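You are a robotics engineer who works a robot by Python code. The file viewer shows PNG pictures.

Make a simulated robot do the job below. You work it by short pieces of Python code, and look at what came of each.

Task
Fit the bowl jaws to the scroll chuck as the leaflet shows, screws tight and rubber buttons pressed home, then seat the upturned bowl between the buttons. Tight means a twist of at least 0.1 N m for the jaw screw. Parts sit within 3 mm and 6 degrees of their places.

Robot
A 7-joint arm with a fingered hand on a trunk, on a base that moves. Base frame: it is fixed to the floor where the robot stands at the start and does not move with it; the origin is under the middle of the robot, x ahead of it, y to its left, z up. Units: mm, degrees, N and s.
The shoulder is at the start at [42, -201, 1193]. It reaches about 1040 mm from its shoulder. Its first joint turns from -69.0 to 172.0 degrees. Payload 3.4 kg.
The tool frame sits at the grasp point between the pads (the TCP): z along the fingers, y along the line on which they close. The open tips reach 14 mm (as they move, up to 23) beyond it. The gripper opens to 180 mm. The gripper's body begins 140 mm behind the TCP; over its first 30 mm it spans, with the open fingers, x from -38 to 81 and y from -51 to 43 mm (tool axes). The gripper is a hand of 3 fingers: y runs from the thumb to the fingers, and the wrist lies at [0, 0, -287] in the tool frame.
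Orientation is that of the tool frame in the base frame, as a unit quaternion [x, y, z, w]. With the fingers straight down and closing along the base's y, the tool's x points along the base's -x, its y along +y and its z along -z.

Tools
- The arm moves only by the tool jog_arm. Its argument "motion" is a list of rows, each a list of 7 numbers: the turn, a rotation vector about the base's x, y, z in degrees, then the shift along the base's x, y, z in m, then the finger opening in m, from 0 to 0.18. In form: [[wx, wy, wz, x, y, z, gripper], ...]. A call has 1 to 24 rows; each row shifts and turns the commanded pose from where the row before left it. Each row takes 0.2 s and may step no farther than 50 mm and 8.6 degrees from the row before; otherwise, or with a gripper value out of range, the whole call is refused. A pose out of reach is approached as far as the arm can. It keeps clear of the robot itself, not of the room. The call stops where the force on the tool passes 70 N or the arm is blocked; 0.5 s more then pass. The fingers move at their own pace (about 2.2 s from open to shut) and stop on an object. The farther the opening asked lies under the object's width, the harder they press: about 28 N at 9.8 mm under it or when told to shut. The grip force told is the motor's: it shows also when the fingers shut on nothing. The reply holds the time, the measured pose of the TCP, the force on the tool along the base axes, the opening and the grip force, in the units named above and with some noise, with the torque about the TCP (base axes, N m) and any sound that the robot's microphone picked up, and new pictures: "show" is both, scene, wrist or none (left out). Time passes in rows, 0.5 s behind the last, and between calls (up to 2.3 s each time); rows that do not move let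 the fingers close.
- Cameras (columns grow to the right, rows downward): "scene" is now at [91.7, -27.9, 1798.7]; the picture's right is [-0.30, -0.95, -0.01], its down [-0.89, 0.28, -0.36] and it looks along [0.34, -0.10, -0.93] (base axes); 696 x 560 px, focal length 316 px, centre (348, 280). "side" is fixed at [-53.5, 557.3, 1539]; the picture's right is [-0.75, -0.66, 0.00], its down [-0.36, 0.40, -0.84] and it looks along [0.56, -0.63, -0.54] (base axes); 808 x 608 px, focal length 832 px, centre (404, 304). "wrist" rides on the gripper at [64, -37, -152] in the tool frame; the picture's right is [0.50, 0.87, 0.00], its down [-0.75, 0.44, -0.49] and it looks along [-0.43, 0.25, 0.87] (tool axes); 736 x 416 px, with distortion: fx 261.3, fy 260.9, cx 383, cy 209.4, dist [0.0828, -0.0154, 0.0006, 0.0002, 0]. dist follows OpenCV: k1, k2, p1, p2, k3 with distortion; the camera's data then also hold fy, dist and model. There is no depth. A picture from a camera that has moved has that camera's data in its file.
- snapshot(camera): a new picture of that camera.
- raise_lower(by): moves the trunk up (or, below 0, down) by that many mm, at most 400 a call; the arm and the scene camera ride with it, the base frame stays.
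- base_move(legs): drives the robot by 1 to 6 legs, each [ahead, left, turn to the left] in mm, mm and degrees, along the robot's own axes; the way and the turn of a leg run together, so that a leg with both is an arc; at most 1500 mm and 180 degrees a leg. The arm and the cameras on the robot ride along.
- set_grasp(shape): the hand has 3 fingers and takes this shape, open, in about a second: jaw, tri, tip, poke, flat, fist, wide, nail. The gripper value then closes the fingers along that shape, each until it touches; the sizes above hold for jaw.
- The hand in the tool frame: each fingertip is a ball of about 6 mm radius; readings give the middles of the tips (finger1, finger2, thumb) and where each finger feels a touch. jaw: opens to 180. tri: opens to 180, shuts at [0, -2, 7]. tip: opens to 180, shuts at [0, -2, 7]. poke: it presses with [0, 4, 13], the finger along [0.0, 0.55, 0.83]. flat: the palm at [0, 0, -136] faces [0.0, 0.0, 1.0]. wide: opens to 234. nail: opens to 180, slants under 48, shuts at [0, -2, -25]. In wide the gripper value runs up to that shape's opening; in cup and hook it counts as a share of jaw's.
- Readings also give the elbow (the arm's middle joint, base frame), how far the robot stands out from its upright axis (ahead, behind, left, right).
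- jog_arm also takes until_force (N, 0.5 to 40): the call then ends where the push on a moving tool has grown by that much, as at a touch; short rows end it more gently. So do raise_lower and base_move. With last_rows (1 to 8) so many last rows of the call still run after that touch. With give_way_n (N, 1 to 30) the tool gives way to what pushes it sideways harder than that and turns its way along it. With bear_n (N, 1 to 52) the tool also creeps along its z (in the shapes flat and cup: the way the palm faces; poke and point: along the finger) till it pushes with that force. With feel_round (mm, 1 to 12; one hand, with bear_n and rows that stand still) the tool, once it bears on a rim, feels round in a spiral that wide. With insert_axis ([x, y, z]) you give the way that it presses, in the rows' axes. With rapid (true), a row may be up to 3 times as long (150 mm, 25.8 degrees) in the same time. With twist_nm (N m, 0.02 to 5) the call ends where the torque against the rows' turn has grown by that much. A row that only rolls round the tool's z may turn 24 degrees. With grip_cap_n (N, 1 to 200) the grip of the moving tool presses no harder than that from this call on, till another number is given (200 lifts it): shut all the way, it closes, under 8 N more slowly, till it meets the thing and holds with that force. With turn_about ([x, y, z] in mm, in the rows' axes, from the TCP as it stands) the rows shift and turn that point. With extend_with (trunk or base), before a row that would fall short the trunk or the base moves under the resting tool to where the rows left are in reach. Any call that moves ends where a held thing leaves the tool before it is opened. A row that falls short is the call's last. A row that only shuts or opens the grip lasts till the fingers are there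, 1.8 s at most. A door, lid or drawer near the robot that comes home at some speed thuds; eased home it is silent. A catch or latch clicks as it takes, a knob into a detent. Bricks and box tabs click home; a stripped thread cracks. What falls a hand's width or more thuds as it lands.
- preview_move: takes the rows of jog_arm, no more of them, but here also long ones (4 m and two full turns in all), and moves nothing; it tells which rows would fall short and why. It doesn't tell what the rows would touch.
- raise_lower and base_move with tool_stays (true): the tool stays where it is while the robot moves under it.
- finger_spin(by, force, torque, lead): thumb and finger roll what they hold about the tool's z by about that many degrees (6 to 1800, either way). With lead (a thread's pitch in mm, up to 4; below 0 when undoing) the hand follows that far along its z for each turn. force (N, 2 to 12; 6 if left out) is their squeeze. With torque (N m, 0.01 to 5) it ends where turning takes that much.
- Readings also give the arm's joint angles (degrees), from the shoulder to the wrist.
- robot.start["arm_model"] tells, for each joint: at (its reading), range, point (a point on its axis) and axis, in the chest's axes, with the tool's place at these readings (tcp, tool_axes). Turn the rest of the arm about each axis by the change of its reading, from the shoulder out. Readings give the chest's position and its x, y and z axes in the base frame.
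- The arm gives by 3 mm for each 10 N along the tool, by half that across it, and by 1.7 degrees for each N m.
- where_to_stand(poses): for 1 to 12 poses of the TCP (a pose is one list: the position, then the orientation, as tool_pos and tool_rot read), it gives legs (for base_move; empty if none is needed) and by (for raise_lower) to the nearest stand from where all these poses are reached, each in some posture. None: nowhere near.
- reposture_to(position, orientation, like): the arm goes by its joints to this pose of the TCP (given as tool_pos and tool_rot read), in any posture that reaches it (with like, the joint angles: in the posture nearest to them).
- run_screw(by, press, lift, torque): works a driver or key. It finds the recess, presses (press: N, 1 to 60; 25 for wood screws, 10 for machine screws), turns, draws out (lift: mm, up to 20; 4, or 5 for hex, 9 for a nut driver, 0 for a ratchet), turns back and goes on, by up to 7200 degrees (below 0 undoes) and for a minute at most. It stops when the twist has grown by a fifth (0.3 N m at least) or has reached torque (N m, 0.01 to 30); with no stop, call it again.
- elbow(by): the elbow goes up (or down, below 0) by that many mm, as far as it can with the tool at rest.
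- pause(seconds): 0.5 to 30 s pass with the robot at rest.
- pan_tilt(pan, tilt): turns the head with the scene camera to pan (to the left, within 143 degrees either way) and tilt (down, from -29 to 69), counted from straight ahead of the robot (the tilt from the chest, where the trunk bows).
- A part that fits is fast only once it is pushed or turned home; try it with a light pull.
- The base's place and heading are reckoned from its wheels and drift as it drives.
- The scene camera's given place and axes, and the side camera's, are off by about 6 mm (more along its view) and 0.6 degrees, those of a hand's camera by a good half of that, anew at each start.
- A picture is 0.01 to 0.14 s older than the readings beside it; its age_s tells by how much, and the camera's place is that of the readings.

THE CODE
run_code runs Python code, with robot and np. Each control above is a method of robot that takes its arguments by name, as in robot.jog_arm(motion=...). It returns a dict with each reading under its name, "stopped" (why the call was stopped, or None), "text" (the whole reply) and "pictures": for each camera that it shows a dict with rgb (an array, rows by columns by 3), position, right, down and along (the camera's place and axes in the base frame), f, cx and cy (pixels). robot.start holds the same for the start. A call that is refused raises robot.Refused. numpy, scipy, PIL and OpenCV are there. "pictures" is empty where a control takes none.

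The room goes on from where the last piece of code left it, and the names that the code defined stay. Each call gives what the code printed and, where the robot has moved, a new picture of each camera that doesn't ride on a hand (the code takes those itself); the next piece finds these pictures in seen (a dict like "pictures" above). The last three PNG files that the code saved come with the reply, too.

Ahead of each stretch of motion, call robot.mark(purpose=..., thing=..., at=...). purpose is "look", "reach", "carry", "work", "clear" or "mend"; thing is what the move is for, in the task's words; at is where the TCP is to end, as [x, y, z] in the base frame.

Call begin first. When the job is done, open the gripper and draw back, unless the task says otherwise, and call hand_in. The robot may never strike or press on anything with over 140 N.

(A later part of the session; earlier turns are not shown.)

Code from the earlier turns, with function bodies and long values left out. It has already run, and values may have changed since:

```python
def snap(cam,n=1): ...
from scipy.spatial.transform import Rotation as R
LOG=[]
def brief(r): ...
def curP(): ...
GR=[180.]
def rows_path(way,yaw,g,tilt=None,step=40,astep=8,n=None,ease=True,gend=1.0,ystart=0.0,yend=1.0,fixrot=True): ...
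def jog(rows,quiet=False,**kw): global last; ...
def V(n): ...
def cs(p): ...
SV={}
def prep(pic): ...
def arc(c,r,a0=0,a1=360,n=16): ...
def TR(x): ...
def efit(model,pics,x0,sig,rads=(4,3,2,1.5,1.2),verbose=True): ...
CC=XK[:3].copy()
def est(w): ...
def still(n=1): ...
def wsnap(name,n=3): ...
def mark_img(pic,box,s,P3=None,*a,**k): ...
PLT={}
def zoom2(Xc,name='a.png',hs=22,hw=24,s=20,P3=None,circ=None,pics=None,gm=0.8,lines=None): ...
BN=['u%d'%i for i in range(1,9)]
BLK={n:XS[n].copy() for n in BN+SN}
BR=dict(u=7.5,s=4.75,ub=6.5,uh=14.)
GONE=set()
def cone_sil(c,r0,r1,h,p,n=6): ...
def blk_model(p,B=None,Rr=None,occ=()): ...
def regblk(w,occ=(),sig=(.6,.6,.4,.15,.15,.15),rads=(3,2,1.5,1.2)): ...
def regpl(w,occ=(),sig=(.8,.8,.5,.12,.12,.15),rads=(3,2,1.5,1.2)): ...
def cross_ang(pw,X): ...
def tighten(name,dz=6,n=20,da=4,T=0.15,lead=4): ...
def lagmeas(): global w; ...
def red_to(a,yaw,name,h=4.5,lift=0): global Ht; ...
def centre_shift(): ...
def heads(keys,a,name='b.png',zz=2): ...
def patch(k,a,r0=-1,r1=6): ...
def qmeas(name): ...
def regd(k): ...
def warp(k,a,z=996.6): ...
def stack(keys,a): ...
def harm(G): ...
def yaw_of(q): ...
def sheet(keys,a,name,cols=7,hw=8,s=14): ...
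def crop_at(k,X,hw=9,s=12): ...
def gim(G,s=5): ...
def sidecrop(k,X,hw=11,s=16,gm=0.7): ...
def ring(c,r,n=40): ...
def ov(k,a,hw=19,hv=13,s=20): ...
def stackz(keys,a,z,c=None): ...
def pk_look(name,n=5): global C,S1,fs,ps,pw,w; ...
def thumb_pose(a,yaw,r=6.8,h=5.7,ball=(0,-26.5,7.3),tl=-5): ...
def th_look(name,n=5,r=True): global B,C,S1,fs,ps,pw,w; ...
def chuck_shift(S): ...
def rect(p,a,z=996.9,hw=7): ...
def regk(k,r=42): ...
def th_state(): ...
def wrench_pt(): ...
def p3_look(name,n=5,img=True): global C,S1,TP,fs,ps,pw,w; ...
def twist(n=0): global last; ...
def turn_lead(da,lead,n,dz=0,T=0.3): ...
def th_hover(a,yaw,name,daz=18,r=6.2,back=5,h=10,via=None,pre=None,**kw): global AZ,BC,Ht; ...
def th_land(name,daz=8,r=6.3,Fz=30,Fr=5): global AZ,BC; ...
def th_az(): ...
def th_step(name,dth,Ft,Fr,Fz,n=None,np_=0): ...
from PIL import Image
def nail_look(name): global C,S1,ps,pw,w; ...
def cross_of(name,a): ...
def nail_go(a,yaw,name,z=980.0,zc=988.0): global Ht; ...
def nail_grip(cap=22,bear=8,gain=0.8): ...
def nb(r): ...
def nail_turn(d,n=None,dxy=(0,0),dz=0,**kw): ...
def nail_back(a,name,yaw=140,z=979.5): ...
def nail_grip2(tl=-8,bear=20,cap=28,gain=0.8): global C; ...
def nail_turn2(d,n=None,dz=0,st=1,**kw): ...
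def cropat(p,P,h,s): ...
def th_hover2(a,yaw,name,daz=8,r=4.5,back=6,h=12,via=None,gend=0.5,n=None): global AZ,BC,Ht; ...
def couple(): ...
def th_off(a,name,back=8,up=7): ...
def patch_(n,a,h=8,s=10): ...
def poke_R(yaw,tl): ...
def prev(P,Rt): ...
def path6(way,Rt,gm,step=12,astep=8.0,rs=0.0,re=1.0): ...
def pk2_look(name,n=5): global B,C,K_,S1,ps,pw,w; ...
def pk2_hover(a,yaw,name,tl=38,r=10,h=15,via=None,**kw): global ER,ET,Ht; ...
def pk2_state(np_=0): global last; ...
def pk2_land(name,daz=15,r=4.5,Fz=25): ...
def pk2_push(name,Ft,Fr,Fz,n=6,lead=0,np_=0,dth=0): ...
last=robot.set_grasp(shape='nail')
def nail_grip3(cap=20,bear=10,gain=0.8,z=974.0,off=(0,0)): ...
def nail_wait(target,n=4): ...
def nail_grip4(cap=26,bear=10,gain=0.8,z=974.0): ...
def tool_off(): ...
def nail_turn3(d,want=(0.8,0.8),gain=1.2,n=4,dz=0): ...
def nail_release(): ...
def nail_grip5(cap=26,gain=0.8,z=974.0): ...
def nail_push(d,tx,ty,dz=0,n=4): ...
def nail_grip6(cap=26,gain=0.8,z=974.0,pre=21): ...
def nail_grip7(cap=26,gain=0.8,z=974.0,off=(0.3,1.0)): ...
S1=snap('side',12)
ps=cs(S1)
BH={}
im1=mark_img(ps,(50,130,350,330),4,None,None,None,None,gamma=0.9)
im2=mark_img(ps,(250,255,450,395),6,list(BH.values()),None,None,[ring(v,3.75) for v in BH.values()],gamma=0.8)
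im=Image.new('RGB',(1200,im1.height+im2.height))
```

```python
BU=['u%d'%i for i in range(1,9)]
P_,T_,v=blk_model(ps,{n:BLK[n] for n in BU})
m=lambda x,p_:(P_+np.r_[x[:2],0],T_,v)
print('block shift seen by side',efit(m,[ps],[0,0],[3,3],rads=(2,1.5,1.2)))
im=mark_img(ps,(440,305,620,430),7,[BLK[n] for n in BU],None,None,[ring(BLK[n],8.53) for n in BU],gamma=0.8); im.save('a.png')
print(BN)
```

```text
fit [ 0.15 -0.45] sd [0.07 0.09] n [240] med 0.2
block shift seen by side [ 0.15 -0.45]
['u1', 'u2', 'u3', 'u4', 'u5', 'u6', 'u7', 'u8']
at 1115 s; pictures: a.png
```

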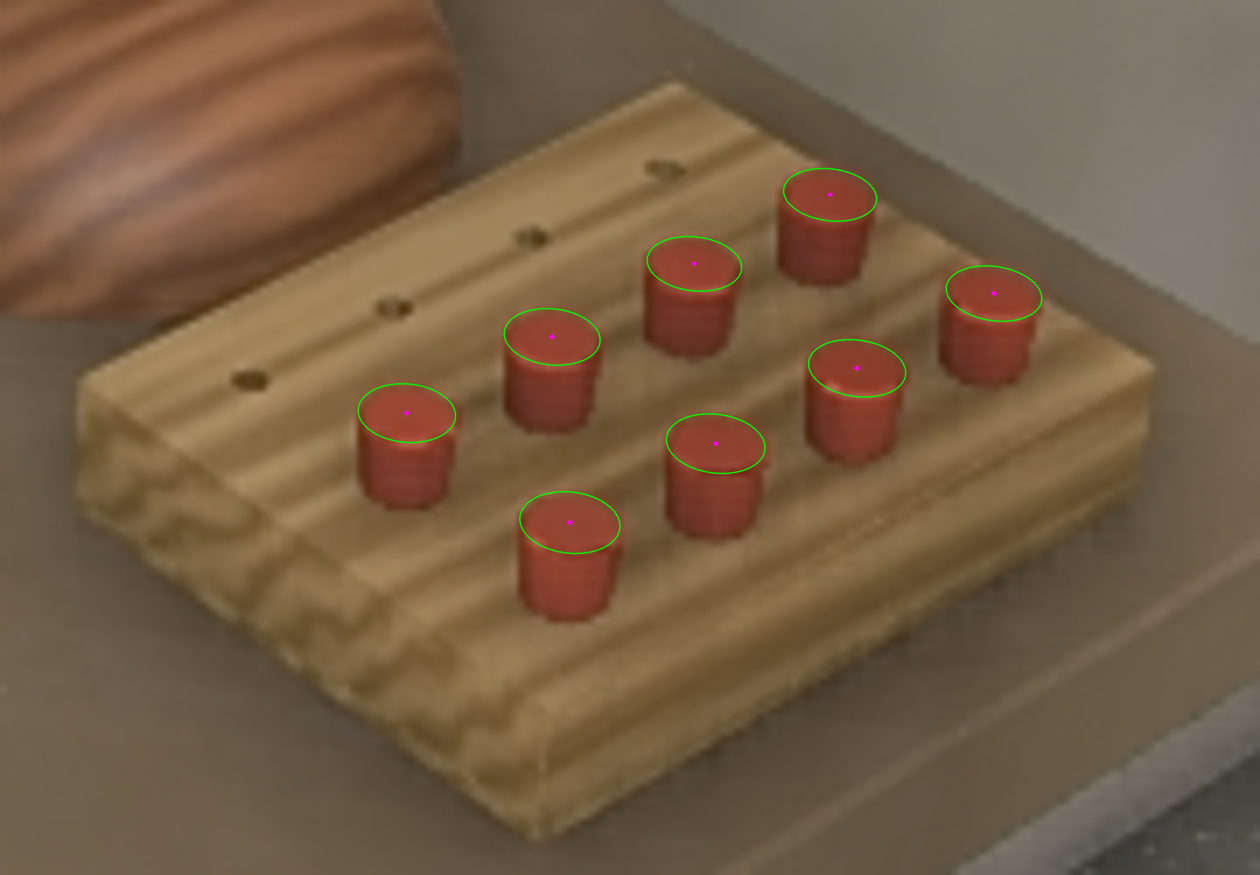

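```python
F=np.array(last.get('mean force',last['contact_force']),float); P0=curP()
robot.mark(purpose='clear',thing='jaw screw',at=[480.,-40.,1034.])
first=[[0,0,0,F[0]/1500,F[1]/1500,0.004,0.022],[0,0,0,0,0,0.009,0.022]]
sv=last['tool_pos']; last['tool_pos']=list(P0+[0,0,13-F[2]/1.9]); GR[0]=22
rows=rows_path([np.r_[P0[:2]+[-2,-3],1005],np.r_[480,-42,1034]],46,22,step=16,astep=6,ystart=0.15)
last['tool_pos']=sv
jog(first+rows)
last=robot.set_grasp(shape='jaw'); GR[0]=180; LOG.append({k:v for k,v in last.items() if k!='pictures'}); brief(last)
n='u1'; tg=np.r_[BLK[n][:2],950.]
robot.mark(purpose='reach',thing='rubber button',at=[float(tg[0]),float(tg[1]),929.])
P0=curP(); u=(tg[:2]-P0[:2])/np.linalg.norm(tg[:2]-P0[:2])
rows=rows_path([np.r_[tg[:2]-u*25,1034],np.r_[tg[:2]-u*3,1005],np.r_[tg[:2],975],tg],46,29,step=14,gend=0.45)
print(len(rows)); jog(rows+still(1),grip_cap_n=8)
w=wsnap('b1h',4); S1=snap('side',8); ps=cs(S1); pw,k=regblk(w); C=est(w)+k[:3]; print(k,C,C-BLK[n])
fs=zoom2(BLK[n],hs=45,hw=60,s=8,P3=[BLK[n],np.r_[C[:2],BLK[n][2]]])
```

```text
tool_pos: [477.9, -43.5, 1035.6] | contact_force: [-0.3, -0.1, 1.2] | wrist_torque: [0.0, 0.0, -0.01] | opening: 21.6 | finger_force: 0.0 | fingertips: [[15.0, 9.9, -24.2], [-14.4, 9.1, -24.7], [-0.2, -16.7, -24.8]] | joint angles: [76.1, 37.6, -72.0, 108.4, -97.9, 102.2, 112.7] | rpy [ 0.41  0.08 45.65]
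   >> joints allow a turn about the tool's z of: [60.0, -280.0] / stops so far: 2, the hardest at 88 N
tool_pos: [477.4, -43.4, 1035.6] | contact_force: [-0.4, -0.1, -0.2] | wrist_torque: [0.03, -0.02, -0.02] | opening: 177.9 | finger_force: 0.0 | fingertips: [[82.9, 48.7, 7.6], [-82.7, 48.2, 7.0], [0.7, -93.3, 8.1]] | joint angles: [76.1, 37.5, -72.0, 108.5, -97.9, 102.3, 112.8] | rpy [ 0.45  0.18 45.43]
   >> stops so far: 2, the hardest at 88 N
15
tool_pos: [402.5, -135.3, 949.9] | contact_force: [0.0, 0.3, -0.2] | wrist_torque: [-0.01, 0.0, -0.03] | opening: 179.8 | finger_force: 0.1 | fingertips: [[84.1, 48.5, 7.2], [-82.7, 48.2, 7.0], [0.2, -97.3, 7.1]] | joint angles: [65.2, 55.7, -75.0, 123.6, -105.2, 93.0, 109.8] | rpy [-0.17  0.19 45.9 ]
   >> joints allow a turn about the tool's z of: [60.0, -280.0] / stops so far: 2, the hardest at 88 N
[ 0.15  0.52 -0.06  0.03  0.   -0.05] [ 402.72 -134.56  949.84] [ 1.44 -0.06 23.48]
at 1123 s; pictures: scene, side, a.png
```

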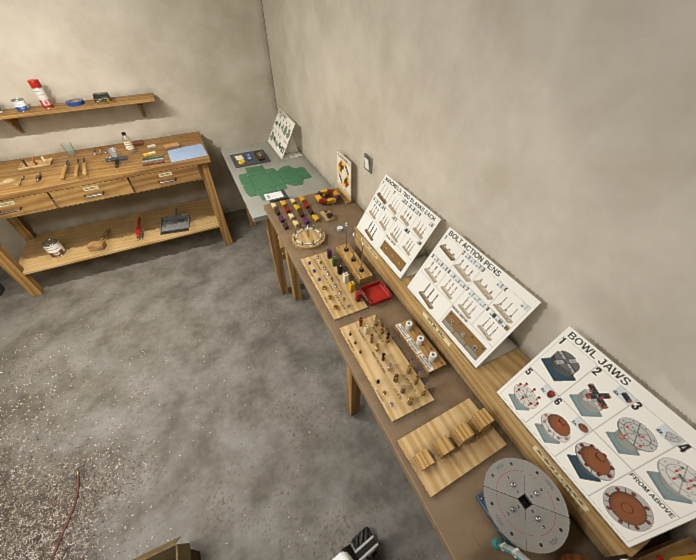

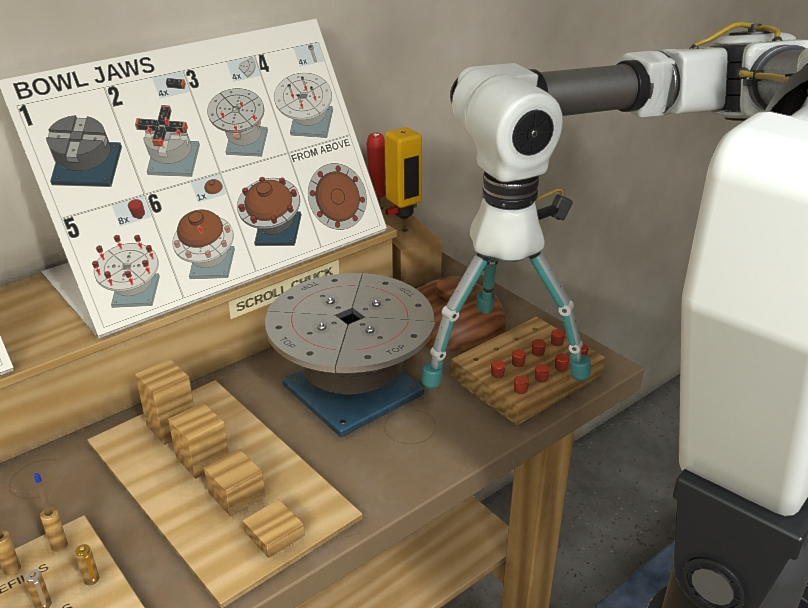

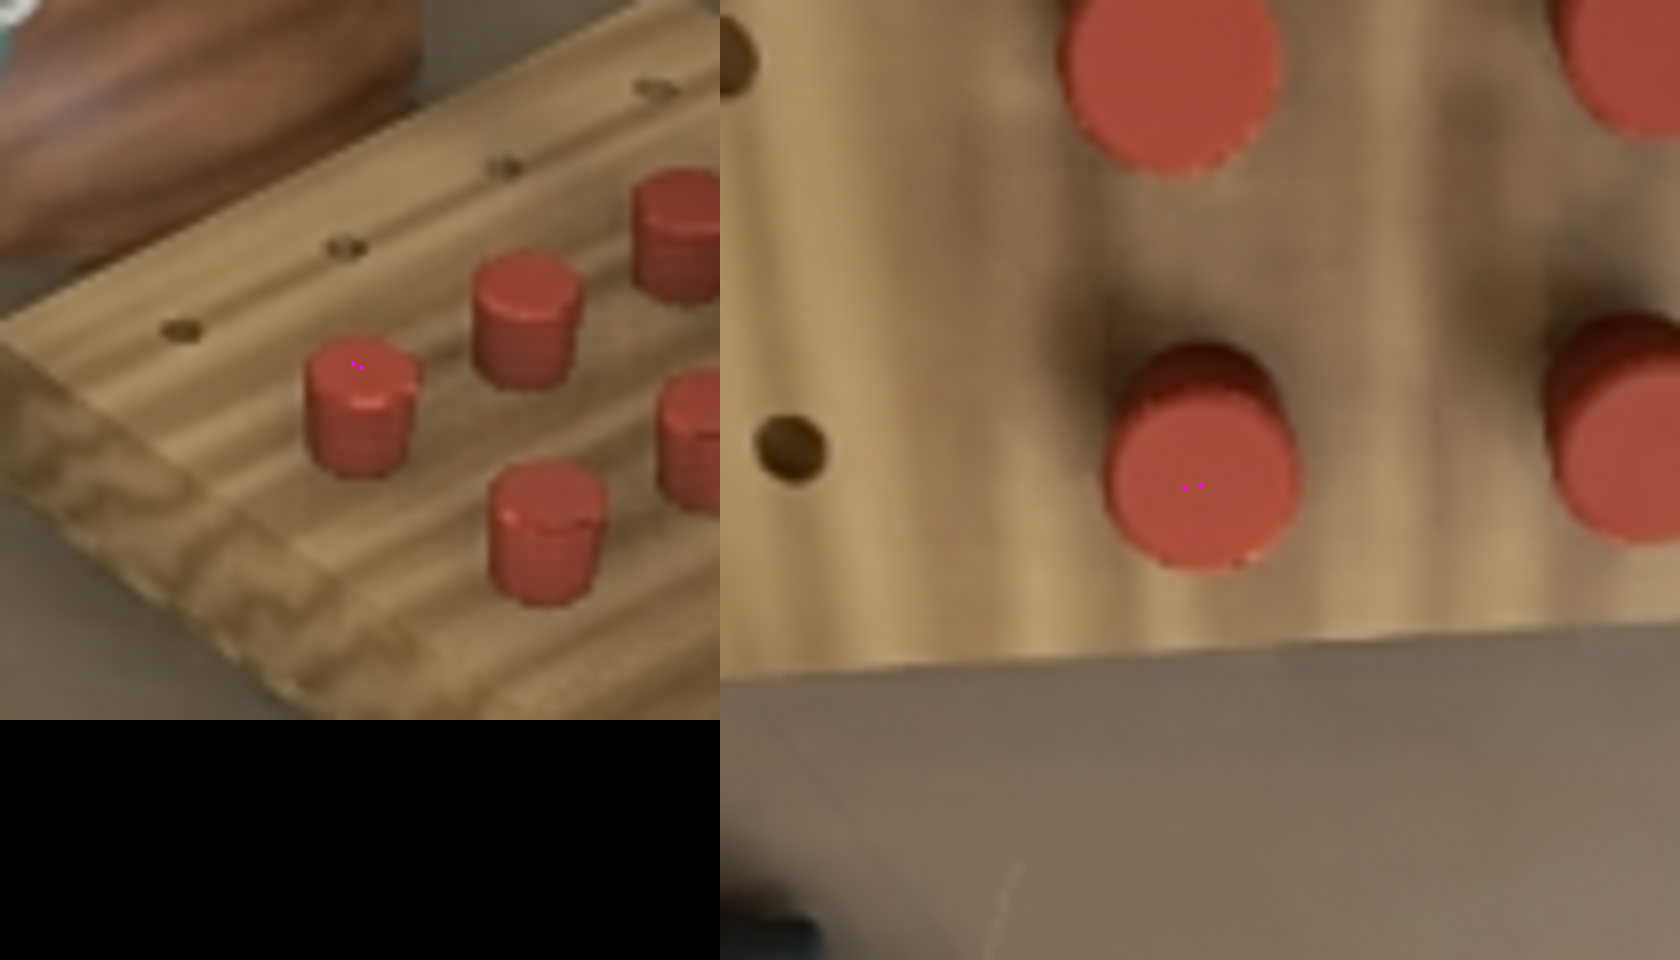

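```python
def st(n,g): return [[0,0,0,0,0,0,g/1000]]*n
def btn_pts(x,p):
    """button: x = top centre (3), tilt about base x,y (deg)"""
    c=np.zeros(3); Rb=R.from_rotvec([x[3],x[4],0],degrees=True); cam=dict(position=Rb.inv().apply(np.array(p['position'])-x[:3]))
    d=cam['position']; el=np.degrees(np.arctan2(d[2],np.linalg.norm(d[:2]))); az=np.degrees(np.arctan2(d[1],d[0]))
    if el>50: E=[arc(c-[0,0,.5],8.53,az+85,az+275,26),arc(c-[0,0,15.7],8.1,az-50,az+50,12),arc(c-[0,0,.5],8.4,az-60,az+60,10)]
    else: E=[arc(c-[0,0,.5],8.53,az+100,az+260,12),arc(c-[0,0,16],8.1,az-70,az+70,12)]+cone_sil(c,8.53,8.1,16,cam,8)[0]
    P_=Rb.apply(np.vstack([e[0] for e in E]))+x[:3]; T_=Rb.apply(np.vstack([e[1] for e in E]))
    return P_,T_,np.ones(len(P_),bool)
def btn_lines(x,peg=7):
    Rb=R.from_rotvec([x[3],x[4],0],degrees=True)
    return [Rb.apply(ring([0,0,z],r))+x[:3] for z,r in((0,8.53),(-16,8.1),(-16-peg,3.3))]
def grab_btn(n,C,zt=929.0,gain=0.7,pre=False):
    d=np.r_[BLK[n][:2],zt]-C; d[:2]*=gain
    fr=[(.5,.2),(.35,.27),(.15,.25),(0,.18),(0,.10)]
    rows=[[0,0,0,float(d[0]*a/1000),float(d[1]*a/1000),float(d[2]*b/1000),(29-0.8*i)/1000] for i,(a,b) in enumerate(fr)]
    jog((st(1,29) if pre else [])+rows,until_force=3,grip_cap_n=8)
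    if last['stopped']: return
    jog(st(2,0))
grab_btn('u1',C,pre=True)
print(last['touch'])
w=wsnap('b1g',4); S1=snap('side',8); ps=cs(S1); pw,k=regblk(w); C=est(w)+k[:3]; print(k,C,C-BLK[n])
fs=zoom2(BLK[n]-[0,0,8],hs=30,hw=40,s=12,P3=[BLK[n],np.r_[C[:2],BLK[n][2]]],lines=btn_lines(np.r_[BLK[n],0,0]))
```

```text
tool_pos: [401.4, -134.5, 930.3] | contact_force: [-0.9, 0.3, 0.1] | wrist_torque: [0.0, 0.02, -0.01] | opening: 25.0 | finger_force: 0.1 | fingertips: [[17.6, 9.6, 7.3], [-17.2, 11.0, 6.9], [-0.5, -20.1, 8.4]] | joint angles: [63.3, 55.6, -76.0, 122.9, -107.6, 91.3, 109.4] | rpy [-0.17  0.19 45.9 ]
   >> joints allow a turn about the tool's z of: [60.0, -280.0] / stops so far: 2, the hardest at 88 N
tool_pos: [401.2, -134.6, 930.3] | contact_force: [0.0, -0.1, 0.3] | wrist_torque: [-0.01, -0.02, 0.03] | opening: 14.0 | finger_force: 7.9 | fingertips: [[10.8, 6.1, 7.6], [-11.4, 7.1, 7.3], [-0.6, -11.1, 7.0]] | joint angles: [63.3, 55.6, -76.0, 123.0, -107.6, 91.3, 109.5] | rpy [-0.17  0.19 45.9 ]
   >> mean force: [-0.14, -0.33, -0.02] / touch: [[7.5, 3.8, 7.2], [-8.2, 5.3, 6.3], [-0.1, -6.8, 7.6]] / joints allow a turn about the tool's z of: [60.0, -280.0] / stops so far: 2, the hardest at 88 N
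[[7.5, 3.8, 7.2], [-8.2, 5.3, 6.3], [-0.1, -6.8, 7.6]]
[ 0.11  0.49 -0.41 -0.05 -0.01 -0.13] [ 401.41 -134.12  929.82] [0.13 0.38 3.46]
at 1128 s; pictures: scene, side, a.png
```

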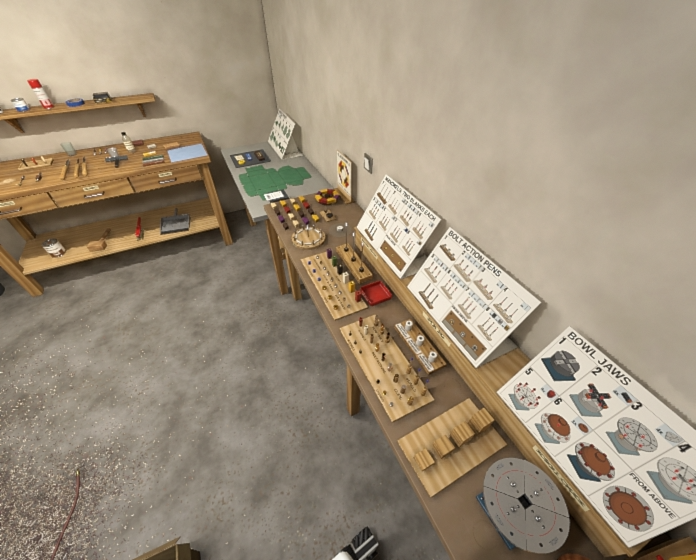

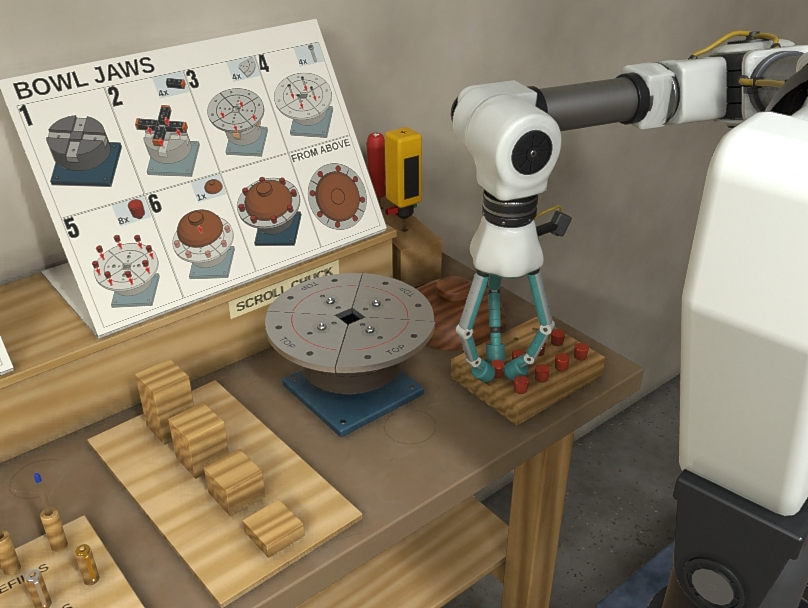

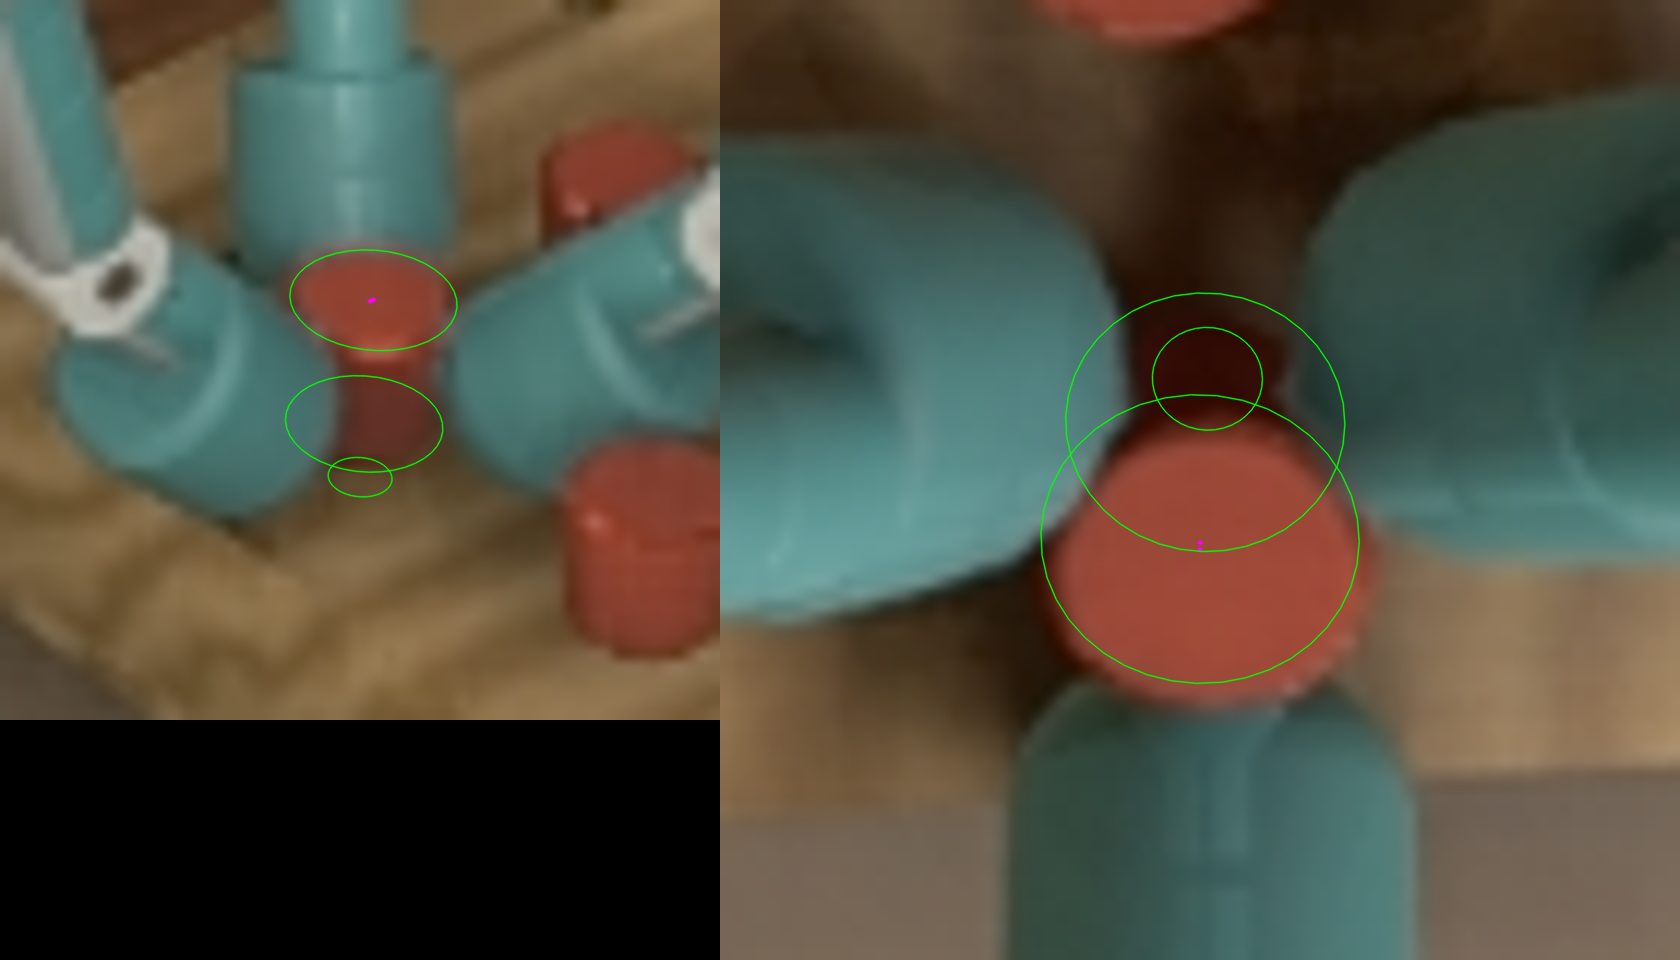

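```python
def carry_btn(h,zh=1027.,yaw=46,off=(0,0),zt=1046.):
    P0=curP(); tg=np.r_[BH[h][:2]-np.array(off),zh]
    robot.mark(purpose='carry',thing='rubber button',at=[float(tg[0]),float(tg[1]),1012.])
    D=np.linalg.norm(tg[:2]-P0[:2]); u=(tg[:2]-P0[:2])/D
    first=[[0,0,0,0,0,d/1000,0] for d in (3,6,10,14)]
    Pm=P0+[0,0,33]; sv=last['tool_pos']; last['tool_pos']=list(Pm)
    dist=np.linalg.norm(P0[:2]-CC[:2])-101
    rows=rows_path([np.r_[P0[:2]+u*min(12,dist*.12),1003],np.r_[P0[:2]+u*max(15,dist-48),zt-8],np.r_[P0[:2]+u*max(30,min(dist-10,D-30)),zt],np.r_[tg[:2]-u*22,zt],np.r_[tg[:2]-u*4,zh+9],tg],yaw,0,step=26,astep=6,ystart=0.2,yend=0.9)
    last['tool_pos']=sv
    jog(first+rows+st(2,0))
def btn_look(name,h,x0=None,sig=(2,2,2,3,3)):
    global w,S1,ps,pw,fs,C,XB
    w=wsnap(name,5); S1=snap('side',10); SV[name]=S1; ps=cs(S1); pw,k=regpl(w,[(np.r_[est(w),0,0,0],[-12,-12,-30],[12,12,0])]); C=est(w)+k[:3]
    x0=np.r_[C+INH[:3],INH[3:]] if x0 is None else x0
    XB=efit(btn_pts,[pw,ps],x0,sig,rads=(3,2,1.5,1.2))
    tip=R.from_rotvec([XB[3],XB[4],0],degrees=True).apply([0,0,-23])+XB[:3]
    print('view',k,'TCP',C,'\nin hand',(XB[:3]-C).round(2),'tilt',XB[3:].round(1),'top-hole',(XB[:3]-BH[h]).round(2),'peg end-hole',(tip-BH[h]).round(2))
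    fs=zoom2(XB[:3]-[0,0,12],hs=26,hw=40,s=13,P3=[BH[h]],lines=btn_lines(XB)+[ring(BH[h],3.75)])
    return tip
INH=np.array([0,0.5,-2.5,0,0])
h=(0,1); GONE.add('u1')
carry_btn(h)
tip=btn_look('b1a',h)
```

```text
tool_pos: [622.7, -3.1, 1024.2] | contact_force: [-0.3, 0.2, 0.5] | wrist_torque: [-0.01, 0.03, 0.01] | opening: 13.9 | finger_force: 8.3 | fingertips: [[10.8, 6.1, 7.6], [-11.4, 7.1, 7.3], [-0.6, -11.1, 7.0]] | joint angles: [79.0, 23.6, -73.4, 76.8, -103.5, 99.2, 94.1] | rpy [-0.21  0.09 46.41]
   >> mean force: [0.31, 0.07, 0.41] / touch: [[7.2, 4.0, 6.5], [-8.5, 4.4, 6.4], [-0.6, -6.9, 6.4]] / joints allow a turn about the tool's z of: [80.0, -260.0] / stops so far: 2, the hardest at 88 N
Traceback (most recent call last):
  File "code401", line 23, in <module>
    tip=btn_look('b1a',h)
  File "code401", line 15, in btn_look
    XB=efit(btn_pts,[pw,ps],x0,sig,rads=(3,2,1.5,1.2))
  File "code24", line 41, in efit
    s=least_squares(res,x,loss='cauchy',f_scale=1.5,diff_step=None);x=s.x
  File "code24", line 39, in res
    o=[((proj(p,model(x,p)[0])-q)*nn).sum(1)[ok]/0.4 for p,(q,nn,ok) in zip(pics,E)]
         ~~~~~~~~~~~~~~~~~~~~~^~
ValueError: operands could not be broadcast together with shapes (40,2) (48,2)
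at 1132 s; pictures: scene, side
```

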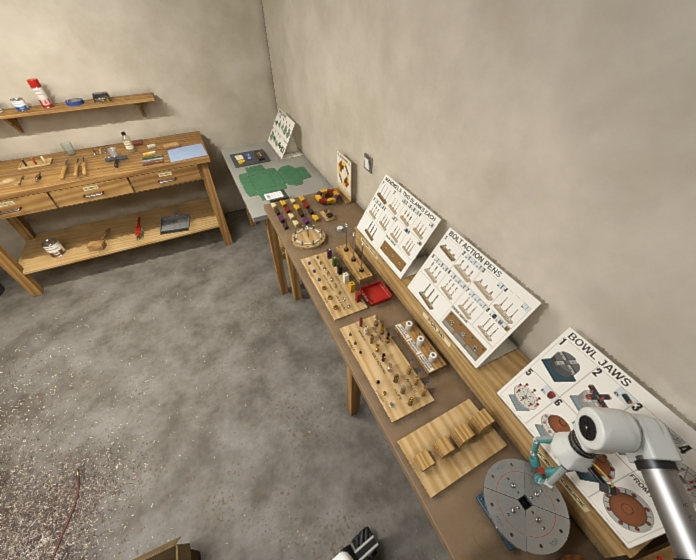

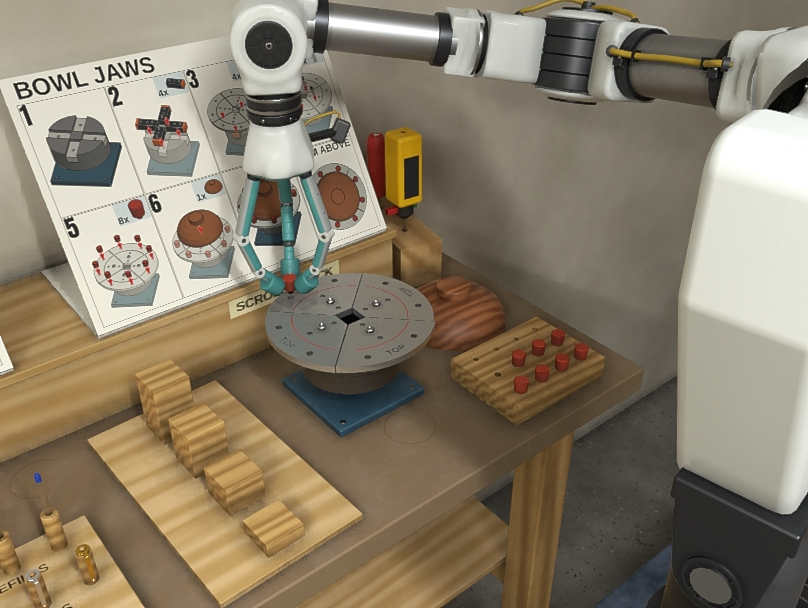

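```python
def btn_pts(x,p):
    c=np.zeros(3); Rb=R.from_rotvec([x[3],x[4],0],degrees=True); cam=dict(position=Rb.inv().apply(np.array(p['position'])-x[:3]))
    d=cam['position']; az=np.degrees(np.arctan2(d[1],d[0]))
    if p.get('dist') is not None: E=[arc(c-[0,0,.5],8.53,az+75,az+285,30),arc(c-[0,0,15.7],8.1,az-35,az+35,10),arc(c-[0,0,.5],8.4,az-40,az+40,8)]
    else: E=[arc(c-[0,0,.5],8.53,az+100,az+260,12),arc(c-[0,0,16],8.1,az-60,az+60,12)]+cone_sil(c,8.53,8.1,16,cam,8)[0]
    P_=Rb.apply(np.vstack([e[0] for e in E]))+x[:3]; T_=Rb.apply(np.vstack([e[1] for e in E]))
    return P_,T_,np.ones(len(P_),bool)
tip=btn_look('b1a',h)
```

```text
fit [ 623.52   -1.81 1023.86    0.57   -2.14] sd [0.12 0.16 0.25 0.85 1.65] n [31, 9] med 0.20800000000000002
view [ 0.17 -0.11  0.3   0.13 -0.04  0.26] TCP [ 623.63   -3.02 1024.63] 
in hand [-0.11  1.21 -0.78] tilt [ 0.6 -2.1] top-hole [-0.71 -0.47 30.21] peg end-hole [ 0.15 -0.24  7.22]
at 1132 s; pictures: a.png
```

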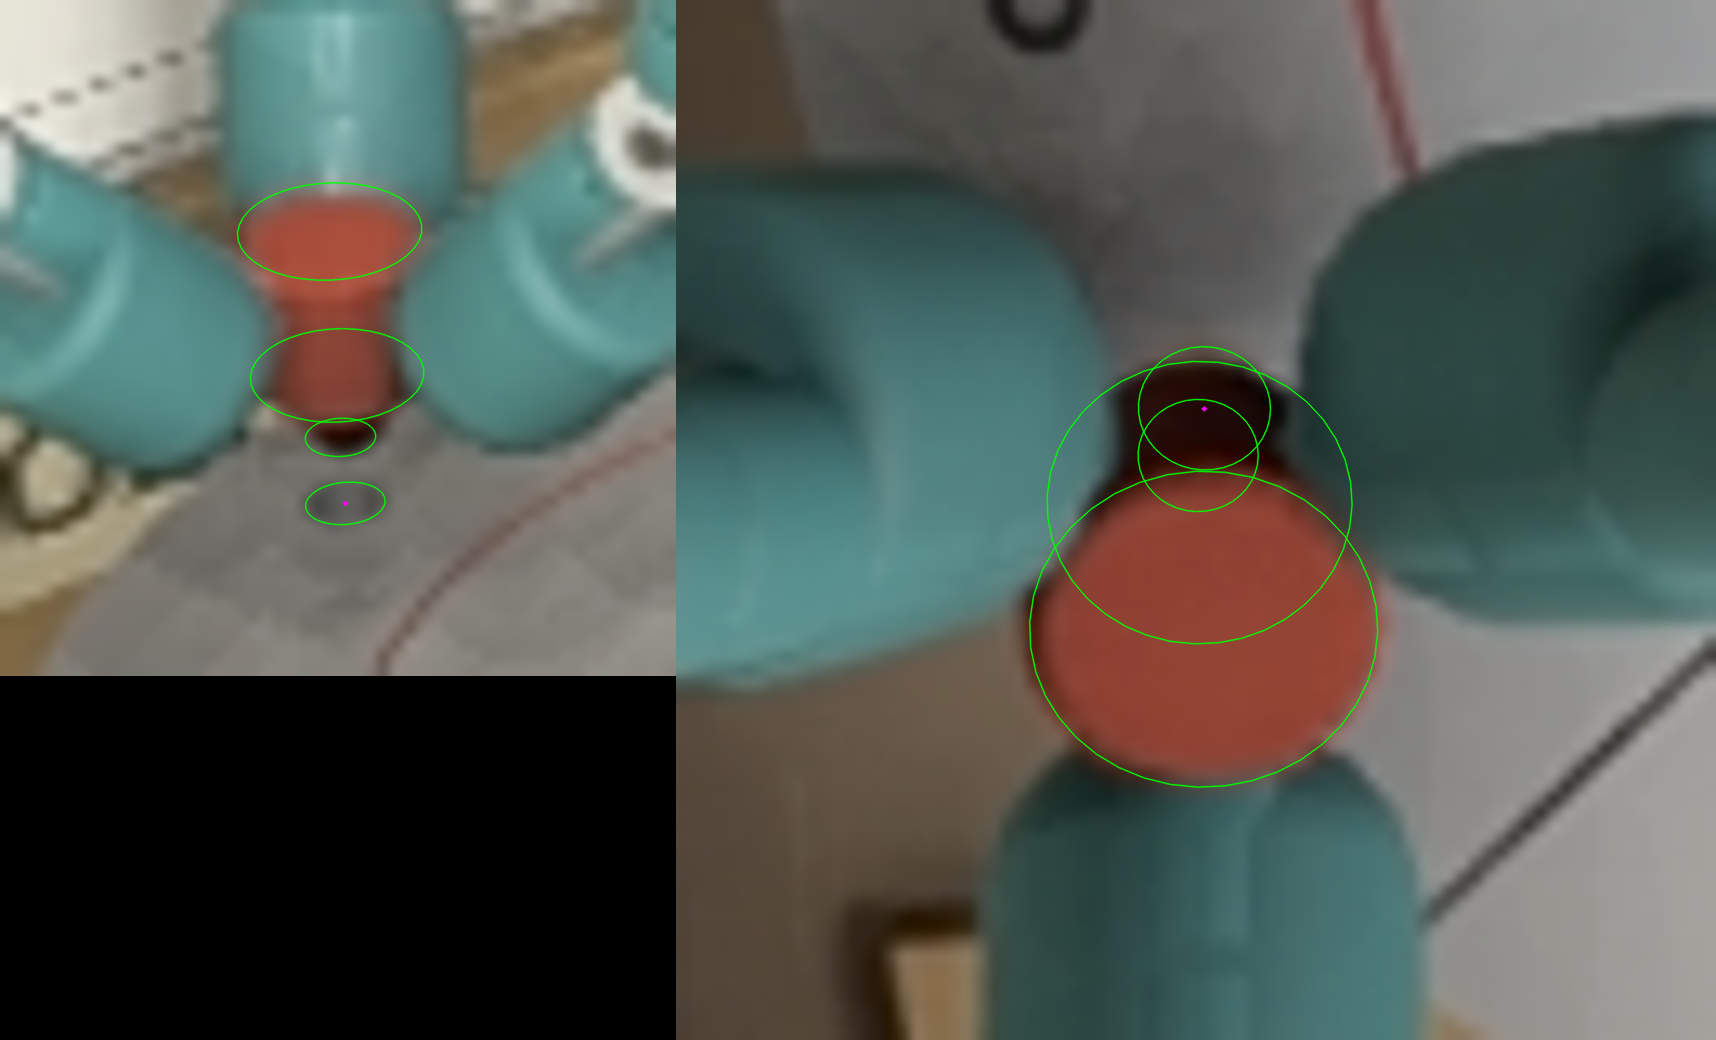

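```python
def btn_pts(x,p):
    c=np.zeros(3); Rb=R.from_rotvec([x[3],x[4],0],degrees=True); cam=dict(position=Rb.inv().apply(np.array(p['position'])-x[:3]))
    d=cam['position']; az=np.degrees(np.arctan2(d[1],d[0]))
    if p.get('dist') is not None: E=[arc(c-[0,0,.5],8.53,az+85,az+275,28),arc(c-[0,0,15.7],8.1,az-22,az+22,8),arc(c-[0,0,.5],8.4,az-25,az+25,6)]
    else: E=[arc(c-[0,0,.5],8.53,az+95,az+265,16),arc(c-[0,0,.5],8.4,az-30,az+30,6),arc(c-[0,0,16],8.1,az-28,az+28,6)]
    P_=Rb.apply(np.vstack([e[0] for e in E]))+x[:3]; T_=Rb.apply(np.vstack([e[1] for e in E]))
    return P_,T_,np.ones(len(P_),bool)
def noteal(p):
    prep(p); q=dict(p); q['teal']=np.zeros_like(p['teal']); return q
def btn_look(name,h,x0=None,sig=(2,2,2,2,2),new=True,peg=6):
    global w,S1,ps,pw,fs,C,XB
    if new: w=wsnap(name,5); S1=snap('side',10); SV[name]=S1
    ps=cs(S1); pw,k=regpl(w,[(np.r_[est(w),0,0,0],[-12,-12,-30],[12,12,0])]); C=est(w)+k[:3]
    x0=np.r_[C+INH[:3],INH[3:]] if x0 is None else x0
    XB=efit(btn_pts,[noteal(pw),noteal(ps)],x0,sig,rads=(2.5,2,1.5,1.2))
    tip=R.from_rotvec([XB[3],XB[4],0],degrees=True).apply([0,0,-16-peg])+XB[:3]
    print('view',k,'TCP',C,'\nin hand',(XB[:3]-C).round(2),'tilt',XB[3:].round(1),'top-hole',(XB[:3]-BH[h]).round(2),'peg end-hole',(tip-BH[h]).round(2))
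    fs=zoom2(XB[:3]-[0,0,12],hs=26,hw=40,s=13,P3=[BH[h]],lines=btn_lines(XB,peg)+[ring(BH[h],3.75)])
    return tip
INH=np.array([0,1.5,-2.3,0,0])
tip=btn_look('b1a',h,new=False)
```

```text
fit [ 623.51   -1.33 1023.17   -0.74   -3.29] sd [0.12 0.13 0.15 0.72 1.36] n [42, 28] med 0.17600000000000002
view [ 0.17 -0.11  0.3   0.13 -0.04  0.26] TCP [ 623.63   -3.02 1024.63] 
in hand [-0.12  1.69 -1.47] tilt [-0.7 -3.3] top-hole [-0.72  0.01 29.52] peg end-hole [ 0.54 -0.27  7.55]
at 1132 s; pictures: a.png
```

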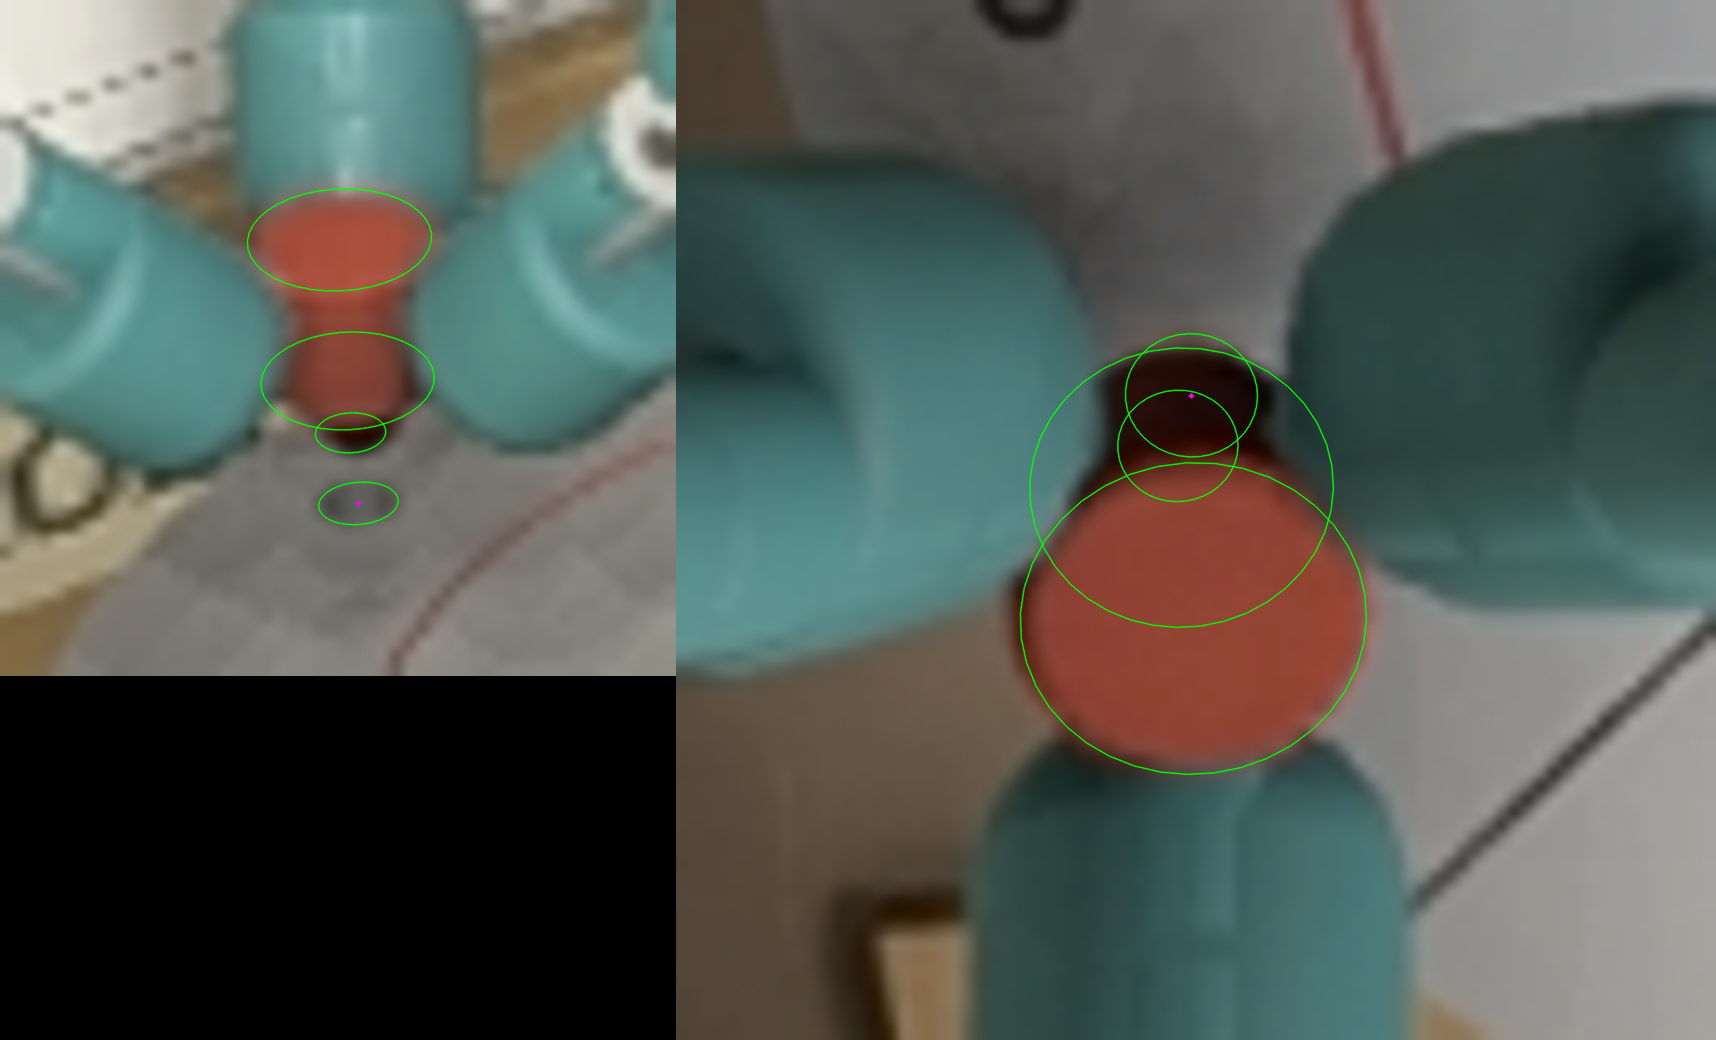

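```python
d=(XB[2]-BH[h][2])-15.0
rows=[[0,0,0,0,0,-d/6/1000,0]]*6
jog(rows,until_force=4)
INH=np.r_[XB[:3]-C,0,0]
tip=btn_look('b1b',h)
```

```text
tool_pos: [624.3, -1.8, 1012.5] | contact_force: [-0.7, 0.2, 2.3] | wrist_torque: [0.01, 0.03, 0.0] | opening: 13.3 | finger_force: 6.5 | fingertips: [[10.8, 6.1, 7.6], [-11.4, 7.1, 7.3], [-0.5, -11.7, 6.6]] | joint angles: [78.0, 23.6, -73.8, 76.5, -104.1, 98.0, 93.9] | rpy [-0.05 -0.11 46.41]
   >> touch: [[7.1, 3.3, 7.0], [-8.9, 4.9, 6.3], [0.6, -8.2, 7.0]] / joints allow a turn about the tool's z of: [80.0, -260.0] / stops so far: 2, the hardest at 88 N
fit [ 624.04   -0.99 1010.31    1.08   -2.66] sd [0.1  0.1  0.12 0.63 1.14] n [42, 28] med 0.18400000000000002
view [ 0.04 -0.6  -0.33  0.14 -0.09  0.06] TCP [ 624.46   -2.17 1011.94] 
in hand [-0.42  1.18 -1.63] tilt [ 1.1 -2.7] top-hole [-0.19  0.35 16.66] peg end-hole [ 0.83  0.77 -5.31]
at 1134 s; pictures: scene, side, a.png
```

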